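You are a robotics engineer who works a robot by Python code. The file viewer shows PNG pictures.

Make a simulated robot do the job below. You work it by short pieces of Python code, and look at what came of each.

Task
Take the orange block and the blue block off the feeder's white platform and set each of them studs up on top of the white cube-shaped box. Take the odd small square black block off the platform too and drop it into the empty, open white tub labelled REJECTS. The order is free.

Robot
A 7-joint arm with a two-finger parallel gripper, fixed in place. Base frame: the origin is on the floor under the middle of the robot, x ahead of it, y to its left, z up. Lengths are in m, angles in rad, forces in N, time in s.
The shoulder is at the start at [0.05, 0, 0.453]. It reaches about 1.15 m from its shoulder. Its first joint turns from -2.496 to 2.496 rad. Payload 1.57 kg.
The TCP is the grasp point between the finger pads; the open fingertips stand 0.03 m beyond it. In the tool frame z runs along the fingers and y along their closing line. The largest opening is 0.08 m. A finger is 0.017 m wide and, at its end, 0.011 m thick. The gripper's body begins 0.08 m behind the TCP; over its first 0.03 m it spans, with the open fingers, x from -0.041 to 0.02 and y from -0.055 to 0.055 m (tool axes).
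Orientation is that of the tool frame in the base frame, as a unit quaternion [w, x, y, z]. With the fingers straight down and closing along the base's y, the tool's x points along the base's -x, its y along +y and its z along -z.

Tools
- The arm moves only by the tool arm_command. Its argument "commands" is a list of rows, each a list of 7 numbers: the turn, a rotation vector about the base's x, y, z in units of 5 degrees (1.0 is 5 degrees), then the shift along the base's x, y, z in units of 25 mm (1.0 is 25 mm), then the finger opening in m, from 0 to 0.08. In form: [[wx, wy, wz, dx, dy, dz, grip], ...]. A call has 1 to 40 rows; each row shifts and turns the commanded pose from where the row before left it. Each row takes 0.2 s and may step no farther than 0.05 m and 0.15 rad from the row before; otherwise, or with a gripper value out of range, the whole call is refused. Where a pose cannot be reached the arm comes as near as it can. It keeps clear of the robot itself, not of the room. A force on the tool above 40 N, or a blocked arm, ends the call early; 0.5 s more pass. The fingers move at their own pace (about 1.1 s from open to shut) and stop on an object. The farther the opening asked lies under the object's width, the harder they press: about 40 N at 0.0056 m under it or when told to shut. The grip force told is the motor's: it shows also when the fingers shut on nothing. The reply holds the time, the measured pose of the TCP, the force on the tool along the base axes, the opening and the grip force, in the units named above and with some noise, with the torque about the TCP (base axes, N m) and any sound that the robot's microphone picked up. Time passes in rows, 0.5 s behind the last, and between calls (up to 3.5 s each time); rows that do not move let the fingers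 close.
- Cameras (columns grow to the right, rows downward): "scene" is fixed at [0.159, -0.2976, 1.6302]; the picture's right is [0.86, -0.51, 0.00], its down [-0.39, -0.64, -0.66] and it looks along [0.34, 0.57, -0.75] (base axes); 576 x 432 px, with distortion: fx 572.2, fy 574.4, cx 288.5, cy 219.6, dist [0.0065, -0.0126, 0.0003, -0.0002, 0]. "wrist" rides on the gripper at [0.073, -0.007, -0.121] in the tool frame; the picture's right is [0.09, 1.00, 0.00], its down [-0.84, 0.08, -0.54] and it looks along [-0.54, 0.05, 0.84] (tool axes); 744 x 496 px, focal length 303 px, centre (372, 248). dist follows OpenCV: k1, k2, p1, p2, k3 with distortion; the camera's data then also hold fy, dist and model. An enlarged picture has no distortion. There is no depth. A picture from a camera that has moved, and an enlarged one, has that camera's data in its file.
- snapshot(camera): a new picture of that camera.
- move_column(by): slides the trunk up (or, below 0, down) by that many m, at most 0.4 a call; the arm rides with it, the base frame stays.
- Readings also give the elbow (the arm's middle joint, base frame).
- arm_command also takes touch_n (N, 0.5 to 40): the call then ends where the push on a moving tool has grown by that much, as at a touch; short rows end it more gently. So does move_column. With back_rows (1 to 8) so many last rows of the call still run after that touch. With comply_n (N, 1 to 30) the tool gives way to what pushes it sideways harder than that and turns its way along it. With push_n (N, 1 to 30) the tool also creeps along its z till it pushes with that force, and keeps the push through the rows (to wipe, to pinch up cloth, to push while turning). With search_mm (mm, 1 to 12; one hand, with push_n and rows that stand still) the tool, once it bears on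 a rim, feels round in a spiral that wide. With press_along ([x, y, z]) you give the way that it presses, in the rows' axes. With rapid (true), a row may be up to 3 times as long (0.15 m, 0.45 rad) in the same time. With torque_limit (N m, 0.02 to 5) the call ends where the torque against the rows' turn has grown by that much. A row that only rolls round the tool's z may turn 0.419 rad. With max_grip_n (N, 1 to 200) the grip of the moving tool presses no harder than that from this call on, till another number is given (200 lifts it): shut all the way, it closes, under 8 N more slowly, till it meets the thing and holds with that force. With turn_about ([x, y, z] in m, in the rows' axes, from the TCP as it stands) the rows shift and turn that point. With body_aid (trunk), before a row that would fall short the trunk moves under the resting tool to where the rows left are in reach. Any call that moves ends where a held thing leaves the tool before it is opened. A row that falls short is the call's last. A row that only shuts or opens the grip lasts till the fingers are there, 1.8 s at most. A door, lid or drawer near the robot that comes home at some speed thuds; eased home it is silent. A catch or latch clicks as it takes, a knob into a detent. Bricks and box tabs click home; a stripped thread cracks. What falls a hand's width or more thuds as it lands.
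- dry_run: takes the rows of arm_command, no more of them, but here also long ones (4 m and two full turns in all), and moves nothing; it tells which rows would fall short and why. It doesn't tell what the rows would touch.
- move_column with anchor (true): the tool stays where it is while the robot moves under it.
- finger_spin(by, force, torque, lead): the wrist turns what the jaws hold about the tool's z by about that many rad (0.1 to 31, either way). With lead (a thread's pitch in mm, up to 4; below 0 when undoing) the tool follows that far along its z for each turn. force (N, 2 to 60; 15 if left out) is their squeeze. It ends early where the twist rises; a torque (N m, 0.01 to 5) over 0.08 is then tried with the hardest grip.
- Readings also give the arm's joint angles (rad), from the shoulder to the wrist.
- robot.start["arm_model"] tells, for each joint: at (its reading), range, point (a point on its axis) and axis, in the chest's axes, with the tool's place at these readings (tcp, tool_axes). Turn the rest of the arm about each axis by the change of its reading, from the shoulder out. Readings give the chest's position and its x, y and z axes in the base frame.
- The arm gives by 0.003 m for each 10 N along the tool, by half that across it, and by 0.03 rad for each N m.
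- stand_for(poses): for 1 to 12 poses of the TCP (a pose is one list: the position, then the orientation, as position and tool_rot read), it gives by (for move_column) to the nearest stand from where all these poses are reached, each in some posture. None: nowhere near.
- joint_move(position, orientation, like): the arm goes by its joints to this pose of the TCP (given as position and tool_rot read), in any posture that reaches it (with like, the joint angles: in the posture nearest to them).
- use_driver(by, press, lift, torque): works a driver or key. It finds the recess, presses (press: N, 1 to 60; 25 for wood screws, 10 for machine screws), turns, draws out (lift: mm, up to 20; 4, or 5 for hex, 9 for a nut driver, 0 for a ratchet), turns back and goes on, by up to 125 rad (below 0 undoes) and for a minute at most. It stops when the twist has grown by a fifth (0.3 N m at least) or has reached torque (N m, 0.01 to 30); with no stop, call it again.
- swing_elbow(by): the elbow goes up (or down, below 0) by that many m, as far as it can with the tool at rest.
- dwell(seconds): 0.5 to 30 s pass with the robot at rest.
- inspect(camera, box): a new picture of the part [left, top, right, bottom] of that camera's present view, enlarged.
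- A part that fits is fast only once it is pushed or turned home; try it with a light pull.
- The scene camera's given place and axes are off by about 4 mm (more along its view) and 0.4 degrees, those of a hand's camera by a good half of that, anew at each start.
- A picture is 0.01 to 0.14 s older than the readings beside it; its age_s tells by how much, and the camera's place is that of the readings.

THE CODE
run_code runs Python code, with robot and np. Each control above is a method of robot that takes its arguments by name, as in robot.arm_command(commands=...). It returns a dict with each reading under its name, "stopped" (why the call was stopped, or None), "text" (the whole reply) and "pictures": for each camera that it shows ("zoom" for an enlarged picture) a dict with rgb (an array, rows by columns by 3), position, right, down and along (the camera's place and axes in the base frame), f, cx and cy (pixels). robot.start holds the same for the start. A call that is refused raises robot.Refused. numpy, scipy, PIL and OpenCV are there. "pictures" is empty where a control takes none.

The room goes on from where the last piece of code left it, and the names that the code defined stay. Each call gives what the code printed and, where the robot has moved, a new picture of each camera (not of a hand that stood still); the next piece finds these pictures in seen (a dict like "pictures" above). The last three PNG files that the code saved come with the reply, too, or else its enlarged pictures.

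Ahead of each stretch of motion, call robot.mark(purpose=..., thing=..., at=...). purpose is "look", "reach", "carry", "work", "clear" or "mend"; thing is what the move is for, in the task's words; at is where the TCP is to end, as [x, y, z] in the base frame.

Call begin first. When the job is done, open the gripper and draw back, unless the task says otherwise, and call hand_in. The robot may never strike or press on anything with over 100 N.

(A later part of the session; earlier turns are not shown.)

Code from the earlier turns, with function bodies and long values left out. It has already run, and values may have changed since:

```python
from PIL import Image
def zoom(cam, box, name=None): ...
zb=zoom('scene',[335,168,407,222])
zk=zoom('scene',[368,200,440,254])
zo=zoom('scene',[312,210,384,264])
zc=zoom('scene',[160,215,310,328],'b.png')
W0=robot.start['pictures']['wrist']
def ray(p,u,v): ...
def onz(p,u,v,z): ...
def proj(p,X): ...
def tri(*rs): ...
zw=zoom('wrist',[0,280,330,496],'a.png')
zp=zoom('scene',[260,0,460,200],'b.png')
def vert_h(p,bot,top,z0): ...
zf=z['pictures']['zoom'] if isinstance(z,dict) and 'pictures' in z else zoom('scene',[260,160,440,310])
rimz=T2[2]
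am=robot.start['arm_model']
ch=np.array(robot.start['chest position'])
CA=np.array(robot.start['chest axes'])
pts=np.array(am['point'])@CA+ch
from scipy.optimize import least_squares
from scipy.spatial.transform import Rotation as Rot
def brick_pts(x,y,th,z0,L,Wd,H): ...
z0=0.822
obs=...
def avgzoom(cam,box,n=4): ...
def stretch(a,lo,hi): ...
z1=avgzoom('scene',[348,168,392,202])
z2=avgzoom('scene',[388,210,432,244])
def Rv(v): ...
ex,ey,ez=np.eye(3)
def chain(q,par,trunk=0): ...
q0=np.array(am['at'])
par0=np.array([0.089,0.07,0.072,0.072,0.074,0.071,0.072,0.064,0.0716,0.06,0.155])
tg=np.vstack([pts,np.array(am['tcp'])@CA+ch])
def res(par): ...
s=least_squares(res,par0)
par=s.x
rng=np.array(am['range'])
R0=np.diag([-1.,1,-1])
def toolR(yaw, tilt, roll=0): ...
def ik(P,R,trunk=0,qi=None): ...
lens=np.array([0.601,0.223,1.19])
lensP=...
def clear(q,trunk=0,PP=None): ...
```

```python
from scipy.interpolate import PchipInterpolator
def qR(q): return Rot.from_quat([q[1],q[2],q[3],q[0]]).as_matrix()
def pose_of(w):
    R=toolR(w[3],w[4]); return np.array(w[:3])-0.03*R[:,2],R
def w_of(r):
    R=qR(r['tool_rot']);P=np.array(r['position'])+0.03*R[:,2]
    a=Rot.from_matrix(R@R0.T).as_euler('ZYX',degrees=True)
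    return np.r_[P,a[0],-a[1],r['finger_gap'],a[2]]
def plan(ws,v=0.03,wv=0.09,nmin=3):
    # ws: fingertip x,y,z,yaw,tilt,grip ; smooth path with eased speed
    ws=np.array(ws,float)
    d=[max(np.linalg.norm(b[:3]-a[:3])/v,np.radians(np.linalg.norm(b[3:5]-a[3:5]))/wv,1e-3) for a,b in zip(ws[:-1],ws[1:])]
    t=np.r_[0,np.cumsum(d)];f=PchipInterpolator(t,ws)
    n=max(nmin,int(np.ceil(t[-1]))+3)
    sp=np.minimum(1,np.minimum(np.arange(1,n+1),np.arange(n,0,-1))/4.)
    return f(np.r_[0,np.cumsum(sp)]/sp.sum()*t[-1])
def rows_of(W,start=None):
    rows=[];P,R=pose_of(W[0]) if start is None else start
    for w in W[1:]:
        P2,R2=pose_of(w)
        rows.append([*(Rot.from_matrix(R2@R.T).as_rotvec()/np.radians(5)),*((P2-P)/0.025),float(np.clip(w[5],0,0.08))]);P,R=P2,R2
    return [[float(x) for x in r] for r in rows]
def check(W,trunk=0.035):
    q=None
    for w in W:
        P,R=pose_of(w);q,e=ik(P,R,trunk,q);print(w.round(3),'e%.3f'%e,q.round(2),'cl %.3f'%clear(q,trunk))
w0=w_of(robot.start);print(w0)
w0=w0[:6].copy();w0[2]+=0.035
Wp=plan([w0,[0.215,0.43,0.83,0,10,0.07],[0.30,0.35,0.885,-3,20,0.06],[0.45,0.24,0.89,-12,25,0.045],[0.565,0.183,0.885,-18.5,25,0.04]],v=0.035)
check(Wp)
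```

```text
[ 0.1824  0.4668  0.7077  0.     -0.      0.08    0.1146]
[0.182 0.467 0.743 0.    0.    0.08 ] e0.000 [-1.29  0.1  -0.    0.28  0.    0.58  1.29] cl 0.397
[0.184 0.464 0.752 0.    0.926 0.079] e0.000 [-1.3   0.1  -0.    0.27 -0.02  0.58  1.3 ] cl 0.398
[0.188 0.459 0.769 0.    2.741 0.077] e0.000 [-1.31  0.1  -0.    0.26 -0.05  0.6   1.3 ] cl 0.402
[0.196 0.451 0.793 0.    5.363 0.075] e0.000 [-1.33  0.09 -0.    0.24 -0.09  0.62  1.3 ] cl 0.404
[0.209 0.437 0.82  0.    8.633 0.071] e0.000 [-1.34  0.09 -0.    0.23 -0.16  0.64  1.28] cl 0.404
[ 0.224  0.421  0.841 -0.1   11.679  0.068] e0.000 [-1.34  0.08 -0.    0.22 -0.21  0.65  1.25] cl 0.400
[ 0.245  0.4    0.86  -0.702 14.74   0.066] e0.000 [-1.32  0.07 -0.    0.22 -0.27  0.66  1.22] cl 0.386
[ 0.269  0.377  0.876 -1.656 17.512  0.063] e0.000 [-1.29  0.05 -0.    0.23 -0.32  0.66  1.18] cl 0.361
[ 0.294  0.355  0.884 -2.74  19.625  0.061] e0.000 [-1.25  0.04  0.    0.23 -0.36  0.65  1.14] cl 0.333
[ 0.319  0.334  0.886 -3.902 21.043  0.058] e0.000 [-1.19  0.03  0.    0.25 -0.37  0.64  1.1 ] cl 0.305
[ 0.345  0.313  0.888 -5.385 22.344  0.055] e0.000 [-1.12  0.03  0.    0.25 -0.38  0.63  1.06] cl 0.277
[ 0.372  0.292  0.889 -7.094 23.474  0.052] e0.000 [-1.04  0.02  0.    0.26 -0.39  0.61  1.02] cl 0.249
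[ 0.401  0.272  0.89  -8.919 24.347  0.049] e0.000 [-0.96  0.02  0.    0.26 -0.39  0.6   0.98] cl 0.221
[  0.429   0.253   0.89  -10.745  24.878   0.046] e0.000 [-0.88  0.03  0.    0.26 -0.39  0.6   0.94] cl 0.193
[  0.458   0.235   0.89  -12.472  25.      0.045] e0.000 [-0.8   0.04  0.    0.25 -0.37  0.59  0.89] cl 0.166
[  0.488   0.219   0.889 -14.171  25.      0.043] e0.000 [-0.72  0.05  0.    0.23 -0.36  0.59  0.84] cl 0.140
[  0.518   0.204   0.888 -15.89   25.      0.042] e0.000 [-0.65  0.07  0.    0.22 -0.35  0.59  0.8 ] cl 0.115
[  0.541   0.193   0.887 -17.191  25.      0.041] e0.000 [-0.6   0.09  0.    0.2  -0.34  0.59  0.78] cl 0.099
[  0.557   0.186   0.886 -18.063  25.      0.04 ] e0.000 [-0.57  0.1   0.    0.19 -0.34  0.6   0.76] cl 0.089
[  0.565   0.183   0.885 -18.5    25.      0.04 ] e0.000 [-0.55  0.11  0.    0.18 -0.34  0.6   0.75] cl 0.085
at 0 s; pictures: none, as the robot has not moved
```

```python
def show(r):
    print(r['text']); print('tip',w_of(r))
robot.mark(purpose='reach',thing='orange block',at=pose_of(Wp[-1])[0].round(4).tolist())
r=robot.move_column(by=0.035);show(r)
Wp[0]=w_of(r)[:6]
rows=rows_of(Wp,(np.array(r['position']),qR(r['tool_rot'])))
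d=robot.dry_run(commands=rows);print(d['text'])
if 'row' not in str(d.get('would fall short','')):
    r=robot.arm_command(commands=rows);show(r);cur=Wp[-1].copy()
```

```text
t: 1.1
position: [0.1824, 0.4676, 0.7715]
tool_rot: [0.0, 0.0, 1.0, 0.0]
force: [0.2, -0.9, 0.8]
ft_torque: [-0.04, 0.01, 0.02]
finger_gap: 0.08
grasp_force: 0.1
joint angles: [-1.285, 0.099, -0.005, 0.281, 0.009, 0.572, 1.29]
elbow: [0.1158, 0.2349, 1.0595]
trunk travel left (down, up): [-0.208, 0.002]
chest position: [0.0001, 0.0013, 0.5731]
chest axes: [[1.0, 0.0, 0.0001], [0.0, 1.0, -0.003], [-0.0001, 0.003, 1.0]]
tip [ 0.1824  0.4676  0.7415  0.     -0.      0.08    0.    ]
every row is in reach
t: 6.4
position: [0.5518, 0.1862, 0.9154]
tool_rot: [0.212, 0.157, 0.964, -0.037]
force: [-0.1, -0.4, 0.4]
ft_torque: [0.0, 0.0, -0.01]
finger_gap: 0.0397
grasp_force: 0.1
joint angles: [-0.922, 0.096, 0.157, 0.169, -0.726, 0.618, 0.803]
elbow: [0.2487, 0.1048, 1.0831]
joints allow a turn about the tool's z of: [2.269, -3.84]
trunk travel left (down, up): [-0.208, 0.002]
chest position: [0.0015, 0.0016, 0.5724]
chest axes: [[1.0, 0.0, -0.0011], [0.0, 1.0, -0.0019], [0.0011, 0.0019, 1.0]]
tip [  0.5637   0.1821   0.8882 -18.434   24.8501   0.0397  -0.301 ]
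at 6 s; pictures: scene, wrist
```

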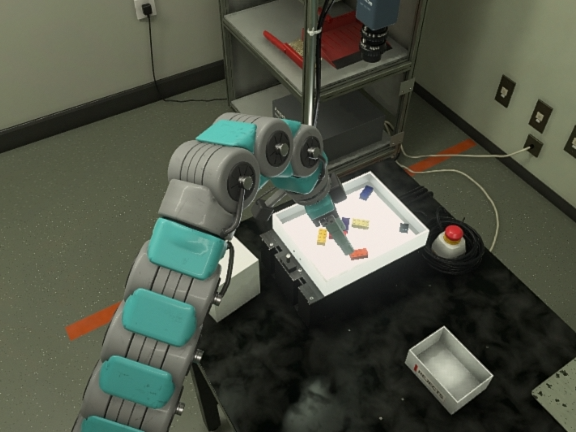

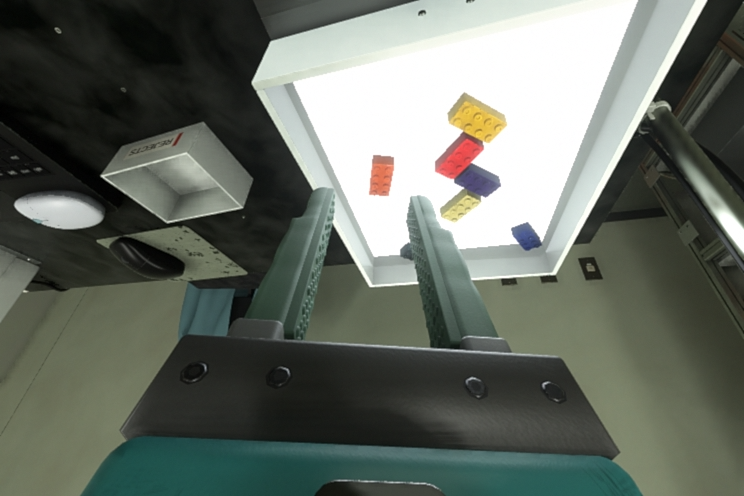

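```python
r1=r; W1=seen['wrist']
print({k:v for k,v in W1.items() if k!='rgb'})
def big(z,name,k=2,g=1.0):
    a=(np.clip(np.asarray(z['rgb'],float)/255,0,1)**g*255).astype(np.uint8)
    Image.fromarray(a).resize((a.shape[1]*k,a.shape[0]*k),Image.LANCZOS).save(name)
w1a=zoom('wrist',[290,135,460,248]);big(w1a,'a.png')
w1b=zoom('wrist',[235,20,655,300]);big(w1b,'b.png')
s1=zoom('scene',[285,180,405,270]);big(s1,'c.png')
for z in (w1a,w1b,s1): print(z['position'],z['along'],z['f'],z['cx'],z['cy'])
```

```text
{'position': array([0.4378, 0.2174, 0.9938]), 'right': array([ 0.2367,  0.9707, -0.0422]), 'down': array([ 0.5291, -0.0925,  0.8435]), 'along': array([ 0.8149, -0.222 , -0.5354]), 'f': 303.0, 'cx': 372.0, 'cy': 248.0, 'age_s': 0.037}
[0.4378 0.2174 0.9938] [ 0.8149 -0.222  -0.5354] 1326.0 358.9 495.3
[0.4378 0.2174 0.9938] [ 0.8149 -0.222  -0.5354] 536.7 242.7 403.9
[ 0.159  -0.2976  1.6302] [ 0.34    0.5666 -0.7506] 2746.5 16.6 191.9
at 6 s; pictures: a.png, b.png, c.png
```

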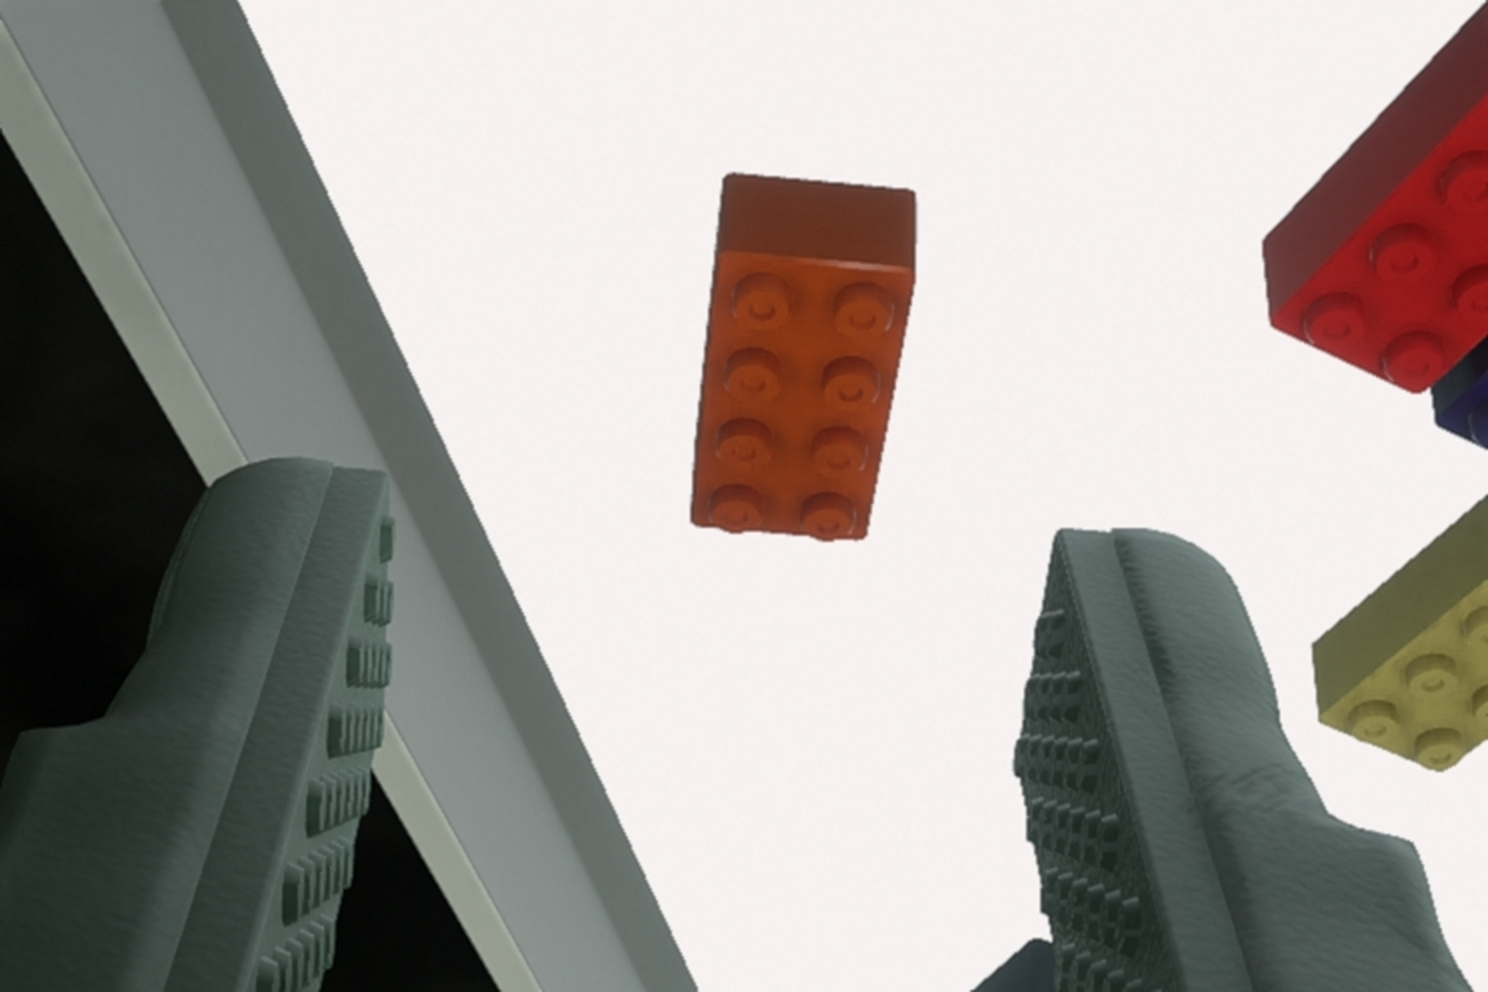

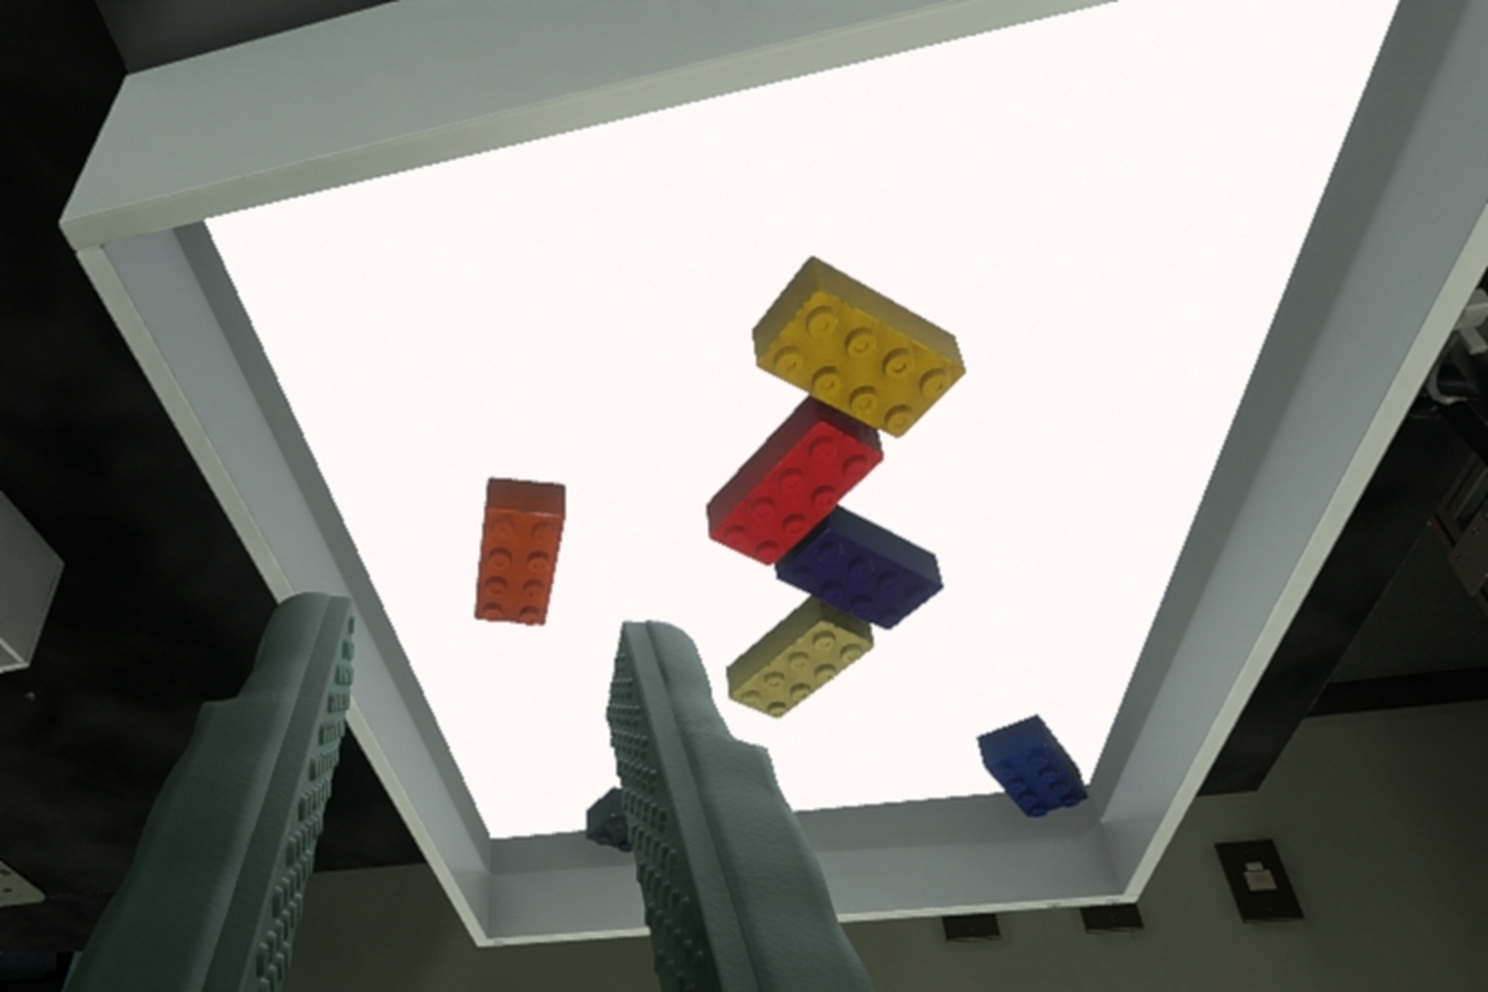

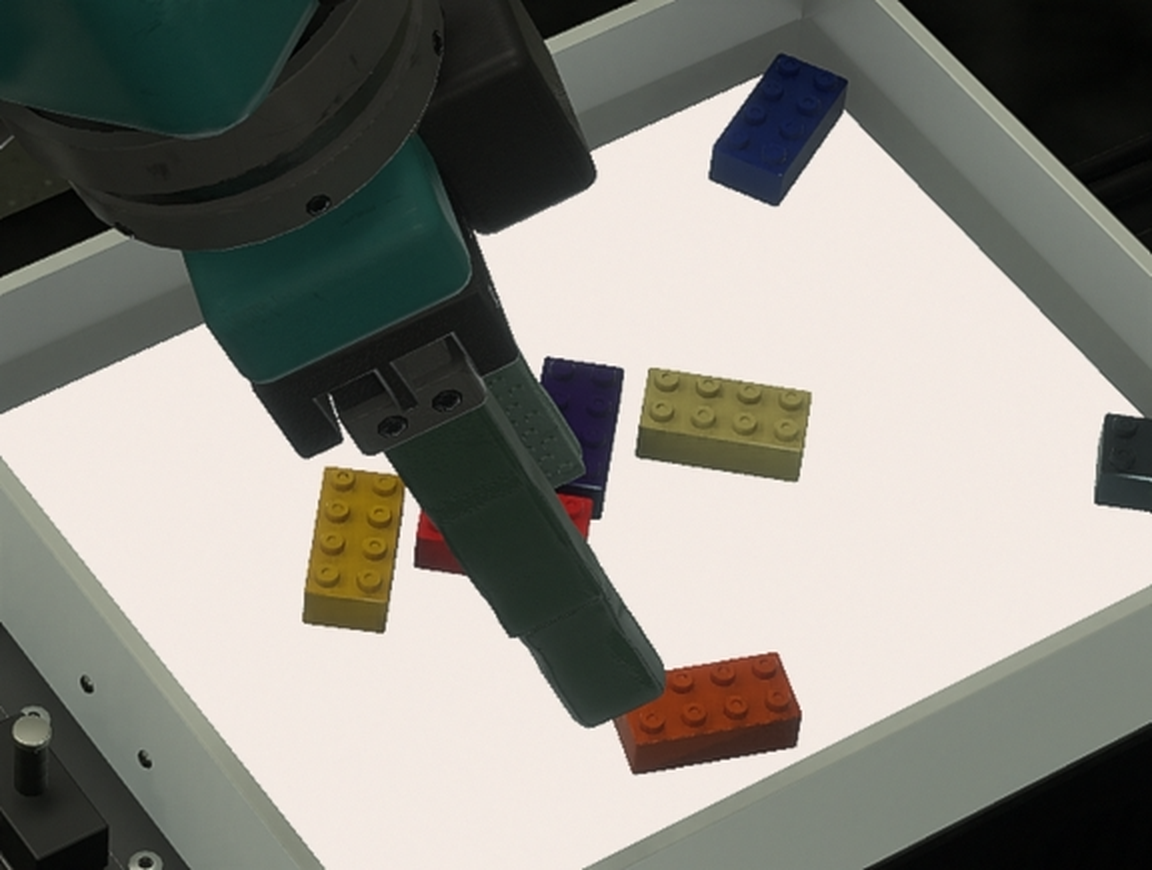

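```python
def toolpose(r): return np.array(r['position']),qR(r['tool_rot'])
# camera-in-tool from the first picture
_P,_R=toolpose(r1); CT=_R.T@np.array([W1['right'],W1['down'],W1['along']]).T; Cp=_R.T@(W1['position']-_P)
_P,_R=toolpose(robot.start); CT0=_R.T@np.array([W0['right'],W0['down'],W0['along']]).T; Cp0=_R.T@(W0['position']-_P)
print(Cp,Cp0,Rot.from_matrix(CT@CT0.T).as_rotvec())
CT=Rot.from_matrix([CT,CT0]).mean().as_matrix();Cp=(Cp+Cp0)/2
def tool_of_cam(p):
    R=np.array([p['right'],p['down'],p['along']]).T@CT.T; return p['position']-R@Cp,R
V0=dict(sp=[0,0,0],sr=[0,0,0],wp=[0,0,0],wr=[0,0,0],tray=[0.601,0.225,0,0.105,0.084,0.004,0.822,0.856],dim=[0.0316,0.0156,0.0096],
        orange=[0.5877,0.1752,-0.32],blue=[0.688,0.29,0.5],black=[0.6947,0.1818,0.853],fin=[0.0085,0.0005,0.03],cube=[0.368,0.289,0.165,0.05,0.738,0.838])
def pack(V): return np.concatenate([np.array(V[k],float) for k in V0])
def unpack(x):
    V={};i=0
    for k in V0: n=len(V0[k]);V[k]=x[i:i+n];i+=n
    return V
def cor(p,V):
    q=dict(p);C=np.array([p['right'],p['down'],p['along']]).T
    k='s' if p['position'][2]>1.5 else 'w'
    q['position']=p['position']+C@V[k+'p'];C=C@Rv(V[k+'r'])
    q['right'],q['down'],q['along']=C.T;return q
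def trayP(V,a,b,outer,top):
    x,y,th,hx,hy,t,zf_,zr=V['tray']
    return Rv(ez*th)@[a*(hx+outer*t),b*(hy+outer*t),0]+[x,y,zr if top else zf_]
def point(V,key,p):
    if key[0] in('orange','blue','black'):
        L,Wd,H=V['dim'];return brick_pts(*V[key[0]],V['tray'][6],Wd if key[0]=='black' else L,Wd,H)[key[1]]
    if key[0]=='tray': return trayP(V,*key[1:])
    if key[0]=='cube':
        x,y,th,h,za_,zb_=V['cube'];return Rv(ez*th)@[key[1]*h,key[2]*h,0]+[x,y,zb_ if key[3] else za_]
    if key[0]=='fin':
        _,sx,sy,gap,wc=key;P,R=tool_of_cam(wc);f=V['fin'];return P+R@[sx*f[0],sy*(gap/2+f[1]),f[2]]
OB=[];LN=[]
for k,(p,o,g) in obs.items():
    for n,uv in o.items(): OB.append((p,(k,n),uv,1.5))
for ab,uv in [((-1,1),(62,157)),((1,1),(347,33)),((1,-1),(518,204)),((-1,-1),(219,354))]: OB.append((zf,('tray',*ab,1,1),uv,1))
OB+=[(z1,('tray',1,1,1,1),(583/2,82/2),1.5),(z1,('tray',1,1,0,1),(571/2,130/2),1.5),(z2,('tray',1,-1,1,1),(1073/2,524/2),1.5),(z2,('tray',1,-1,0,1),(993/2,510/2),1.5)]
for ab,uv in [((-1,1,1),(72,153)),((1,1,1),(247,47)),((1,-1,1),(378,172)),((-1,-1,1),(201,290)),((-1,-1,0),(220,411)),((1,-1,0),(385,297)),((-1,1,0),(99,279))]: OB.append((zc,('cube',*ab),uv,1))
OB.append((zw,('cube',-1,-1,0),(53,284),1))
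def add(p,items,k=2,sg=1):
    for key,uv in items: OB.append((p,key,(uv[0]/k,uv[1]/k),sg))
def addl(p,items,k=2,sg=1):
    for key,uv in items: LN.append((p,key,(uv[0]/k,uv[1]/k),sg))
add(w1a,[(('orange','b3'),(725,173)),(('orange','b0'),(917,190)),(('orange','t3'),(717,251)),(('orange','t0'),(915,268)),(('orange','t2'),(690,526)),(('orange','t1'),(866,541)),(('fin',1,-1,0.0397,W1),(388,472)),(('fin',1,1,0.0397,W1),(1056,529))])
add(w1b,[(('tray',-1,-1,1,1),(59,221)),(('tray',1,-1,1,1),(477,947)),(('tray',1,1,1,1),(1135,902)),(('tray',1,-1,0,0),(492,838)),(('tray',1,1,0,1),(1122,894)),(('tray',-1,-1,0,1),(102,247)),
 (('blue','b0'),(1037,714)),(('blue','b3'),(977,738)),(('blue','t3'),(982,764)),(('blue','t1'),(1088,797)),(('blue','t2'),(1030,817))])
add(s1,[(('fin',-1,1,0.0397,W1),(588,474))],sg=4)
PX=((1,-1,0,0),(1,1,0,0));PY=((-1,1,0,0),(1,1,0,0));MY=((-1,-1,0,0),(1,-1,0,0))
addl(w1b,[(MY,(203,219)),(PY,(1398,0)),(PY,(1088,785)),(PX,(795,811)),(PX,(1003,793))])
addl(z1,[(PY,(0,684)),(PY,(432,492)),(PX,(652,587)),(PX,(928,868))],sg=1.5);addl(z2,[(PX,(103,0)),(PX,(729,641))],sg=1.5)
def resid(x):
    V=unpack(x);o=[]
    for p,key,uv,sg in OB: o+=list((proj(cor(p,V),point(V,key,p))-uv)/sg)
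    for p,(A,B),uv,sg in LN:
        c=cor(p,V);O,d=ray(c,*uv);n=np.cross(trayP(V,*A)-O,trayP(V,*B)-O);o.append(c['f']*(n@d)/np.linalg.norm(n)/sg)
    o+=list(V['sp']/[0.003,0.003,0.006])+list(V['sr']/0.005)+list(V['wp']/[0.002,0.002,0.003])+list(V['wr']/0.003)
    o+=list((V['fin']-V0['fin'])/[0.0007,0.0007,0.001])+list((V['dim']-V0['dim'])/0.001)
    return np.array(o)
def solve():
    global V
    s=least_squares(resid,pack(V0),x_scale=0.001,loss='soft_l1');V=unpack(s.x)
    sd=unpack(np.sqrt(np.diag(np.linalg.inv(s.jac.T@s.jac))))
    for k in V: print(k,V[k],'+-',sd[k])
    print('rms',np.sqrt(np.mean(s.fun**2)),[(OB[i//2][1][:3],round(f,1)) for i,f in enumerate(s.fun[:2*len(OB)]) if abs(f)>2])
solve()
print([trayP(V,a,b,0,0) for a,b in((1,1),(1,-1),(-1,-1))])
# finger profile on the rear face
P,R=tool_of_cam(W1);c=cor(w1a,V)
for uv in [(388,472),(290,458),(210,487),(150,640),(105,717),(20,732),(1056,529),(1140,528),(1230,570),(1280,720),(1325,812),(1412,842),(1470,985)]:
    O,d=ray(c,uv[0]/2,uv[1]/2);O=R.T@(O-P);d=R.T@d;print(uv,(O+d*(0.0085-O[0])/d[0])*1000,(O+d*(0.006-O[0])/d[0])*1000)
print('pole',tri(ray(cor(W1,V),660,112),ray(cor(zp,V),175,430)))
```

```text
[ 0.0741 -0.0071 -0.1207] [ 0.0734 -0.0065 -0.1216] [-0.0024 -0.0007 -0.0012]
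sp [ 0.0011 -0.0017  0.0055] +- [0.0024 0.002  0.0046]
sr [ 0.006   0.004  -0.0041] +- [0.0019 0.0023 0.0024]
wp [0.0003 0.003  0.0008] +- [0.0004 0.0009 0.0017]
wr [ 0.0006 -0.0006  0.0026] +- [0.0021 0.0025 0.002 ]
tray [0.6089 0.2283 0.0005 0.1055 0.0838 0.0039 0.8268 0.8608] +- [0.0016 0.0004 0.0027 0.0006 0.0005 0.0001 0.0019 0.0018]
dim [0.0315 0.0155 0.0092] +- [0.0002 0.0002 0.0002]
orange [ 0.5958  0.1791 -0.3199] +- [0.0015 0.0004 0.0053]
blue [0.6965 0.2944 0.5048] +- [0.002  0.0006 0.0095]
black [0.7031 0.1863 0.8569] +- [0.0019 0.0006 0.0221]
fin [0.0086 0.0006 0.0303] +- [0.0006 0.0002 0.001 ]
cube [0.3779 0.2937 0.175  0.0494 0.7399 0.8386] +- [0.0012 0.0007 0.0043 0.0003 0.0021 0.002 ]
rms 0.6708039252718756 [(('orange', 't2'), np.float64(2.2))]
[array([0.7144, 0.3121, 0.8268]), array([0.7145, 0.1446, 0.8268]), array([0.5035, 0.1445, 0.8268])]
(388, 472) [  8.5    -20.4984  30.5355] [  6.     -21.0727  36.6512]
(290, 458) [  8.5    -26.5535  31.4455] [  6.     -27.3705  37.5976]
(210, 487) [  8.5    -30.5311  25.9465] [  6.     -31.5075  31.8783]
(150, 640) [  8.5    -30.3353   4.9738] [  6.     -31.3039  10.0649]
(105, 717) [  8.5    -30.9591  -4.0176] [  6.     -31.9527   0.7131]
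(20, 732) [  8.5    -34.6492  -6.2736] [  6.     -35.7906  -1.6333]
(1056, 529) [ 8.5    20.5152 30.3987] [ 6.     21.5848 36.5089]
(1140, 528) [ 8.5    25.9211 31.6921] [ 6.     27.2073 37.8541]
(1230, 570) [ 8.5    30.6806 26.2759] [ 6.     32.1576 32.2208]
(1280, 720) [ 8.5    30.1068  6.3131] [ 6.     31.5608 11.458 ]
(1325, 812) [ 8.5    30.5742 -3.8603] [ 6.     32.0469  0.8768]
(1412, 842) [ 8.5    34.5178 -6.3267] [ 6.     36.1486 -1.6884]
(1470, 985) [  8.5     34.2273 -19.6399] [  6.      35.8465 -15.5353]
pole (array([0.621 , 0.3833, 0.7804]), [np.float64(0.0014630424238922738), np.float64(0.0014630424238923946)])
at 6 s; pictures: none, as the robot has not moved
```

```python
def go(ws,purpose=None,thing=None,v=0.03,wv=0.09,frm=None,nmin=3,**kw):
    global r,cur
    w0=w_of(r)[:6] if frm is None else np.array(frm,float)
    w0[5]=cur[5]
    W=plan([w0]+list(ws),v=v,wv=wv,nmin=nmin)
    rows=rows_of(W,toolpose(r) if frm is None else None)
    d=robot.dry_run(commands=rows)
    if 'every row is in reach' not in d['text']:
        print(d['text']);raise RuntimeError('short')
    if purpose: robot.mark(purpose=purpose,thing=thing,at=pose_of(W[-1])[0].round(4).tolist())
    r=robot.arm_command(commands=rows,**kw);cur=W[-1].copy()
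    print('rows',len(rows),'stopped',r['stopped']);show(r);print('aim',cur)
    return r
def along(b,s,n=0): 
    return np.array(b[:2])+s*np.array([np.cos(b[2]),np.sin(b[2])])+n*np.array([-np.sin(b[2]),np.cos(b[2])])
o=V['orange'];fl=V['tray'][6]
go([[*along(o,-0.006),fl+0.03,-18.3,19,0.032],[*along(o,0.0),fl+0.0022+0.005,-18.3,16,0.03]],'reach','orange block',v=0.012,touch_n=5)
w2=zoom('wrist',[300,150,450,250]);big(w2,'a.png');W2=r['pictures']['wrist'] if r['pictures'] else w2
s2=zoom('scene',[315,215,395,275]);big(s2,'b.png')
```

```text
rows 9 stopped None
t: 9.6
position: [0.5894, 0.1814, 0.8599]
tool_rot: [0.139, 0.157, 0.978, -0.019]
force: [-0.8, 0.9, 0.9]
ft_torque: [-0.01, 0.0, -0.03]
finger_gap: 0.0296
grasp_force: 0.0
joint angles: [-0.915, 0.141, 0.222, 0.127, -0.675, 0.632, 0.696]
elbow: [0.3057, 0.1104, 1.0507]
joints allow a turn about the tool's z of: [2.443, -3.665]
trunk travel left (down, up): [-0.208, 0.002]
chest position: [0.0018, 0.0016, 0.5724]
chest axes: [[1.0, 0.0, -0.0016], [0.0, 1.0, -0.002], [0.0016, 0.002, 1.0]]
tip [  0.5974   0.179    0.8311 -18.2947  16.1184   0.0296   0.3863]
aim [  0.5958   0.1791   0.834  -18.3     16.       0.03  ]
at 10 s; pictures: scene, wrist, a.png, b.png
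```

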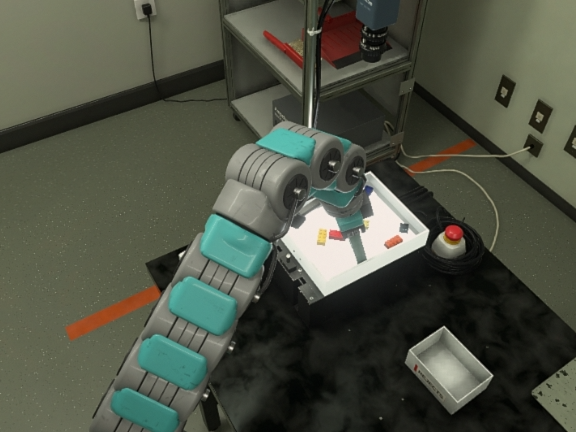

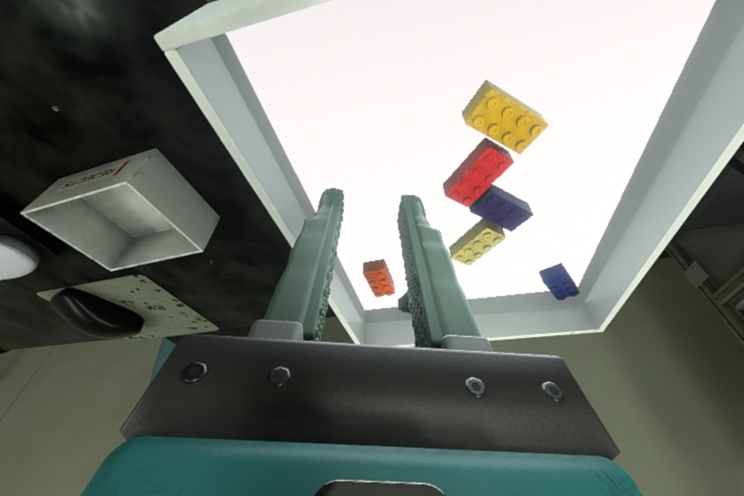

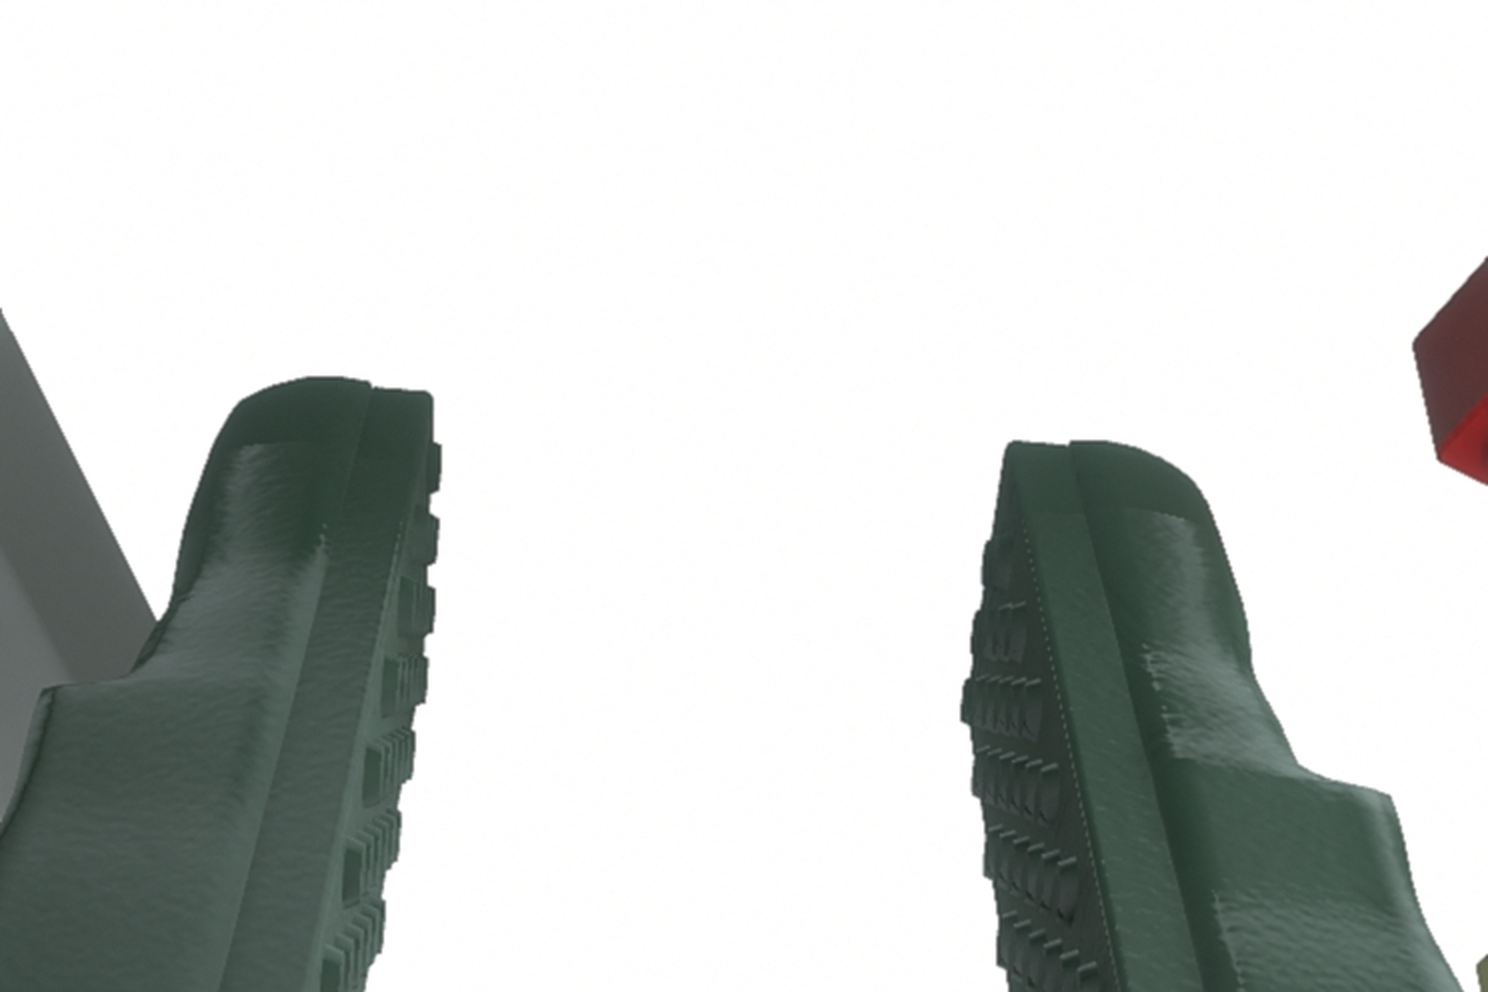

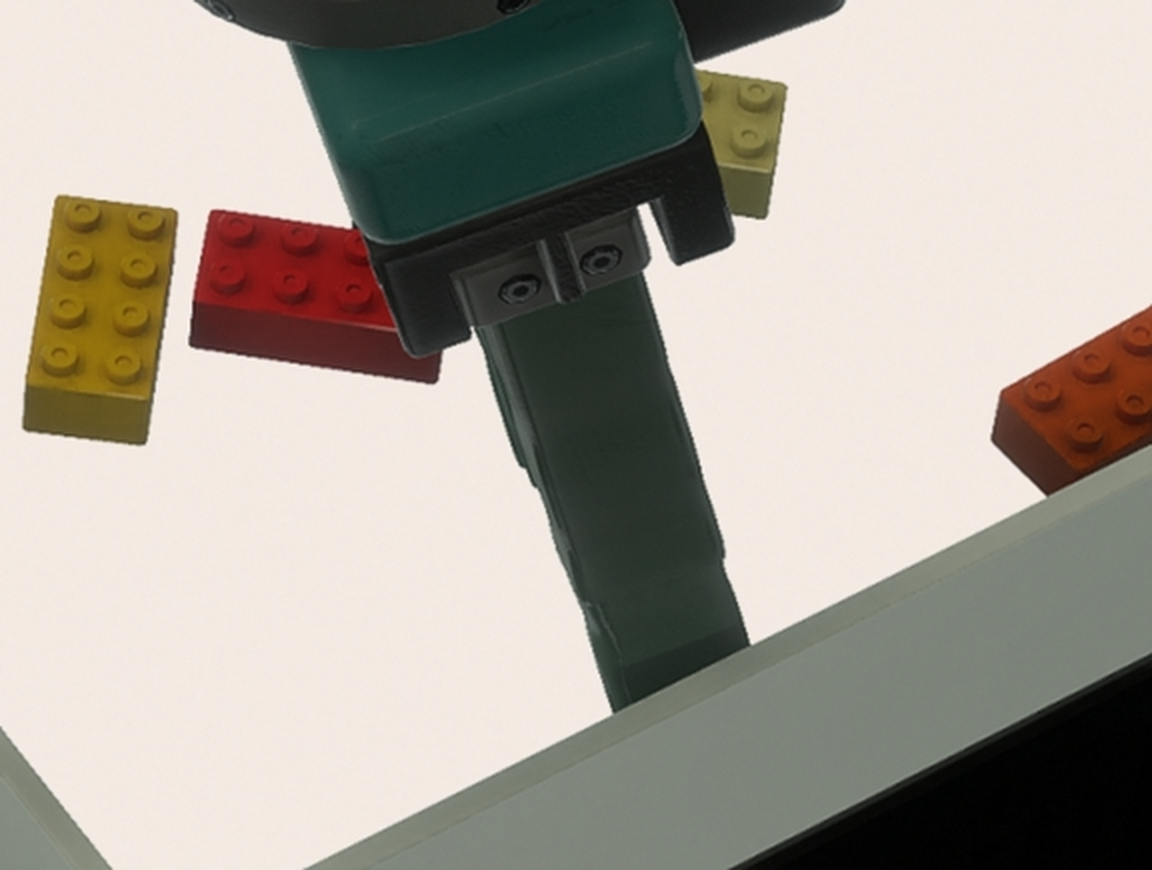

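```python
r2=r
w2a=zoom('wrist',[320,240,455,330]);big(w2a,'a.png',g=0.8)
w2b=zoom('wrist',[140,10,650,350]);big(w2b,'b.png',g=0.8)
s2a=zoom('scene',[372,212,428,254]);big(s2a,'c.png',g=0.8)
for z in (w2a,w2b,s2a): print(z['position'],z['along'],z['f'],z['cx'],z['cy'])
print(robot.snapshot(camera='scene')['text'])
```

```text
[0.4869 0.2054 0.9569] [ 0.7313 -0.1835 -0.6568] 1669.7 286.6 44.1
[0.4869 0.2054 0.9569] [ 0.7313 -0.1835 -0.6568] 442.0 338.4 347.2
[ 0.159  -0.2976  1.6302] [ 0.34    0.5666 -0.7506] 5885.9 -859.1 80.5
taken
at 10 s; pictures: a.png, b.png, c.png
```

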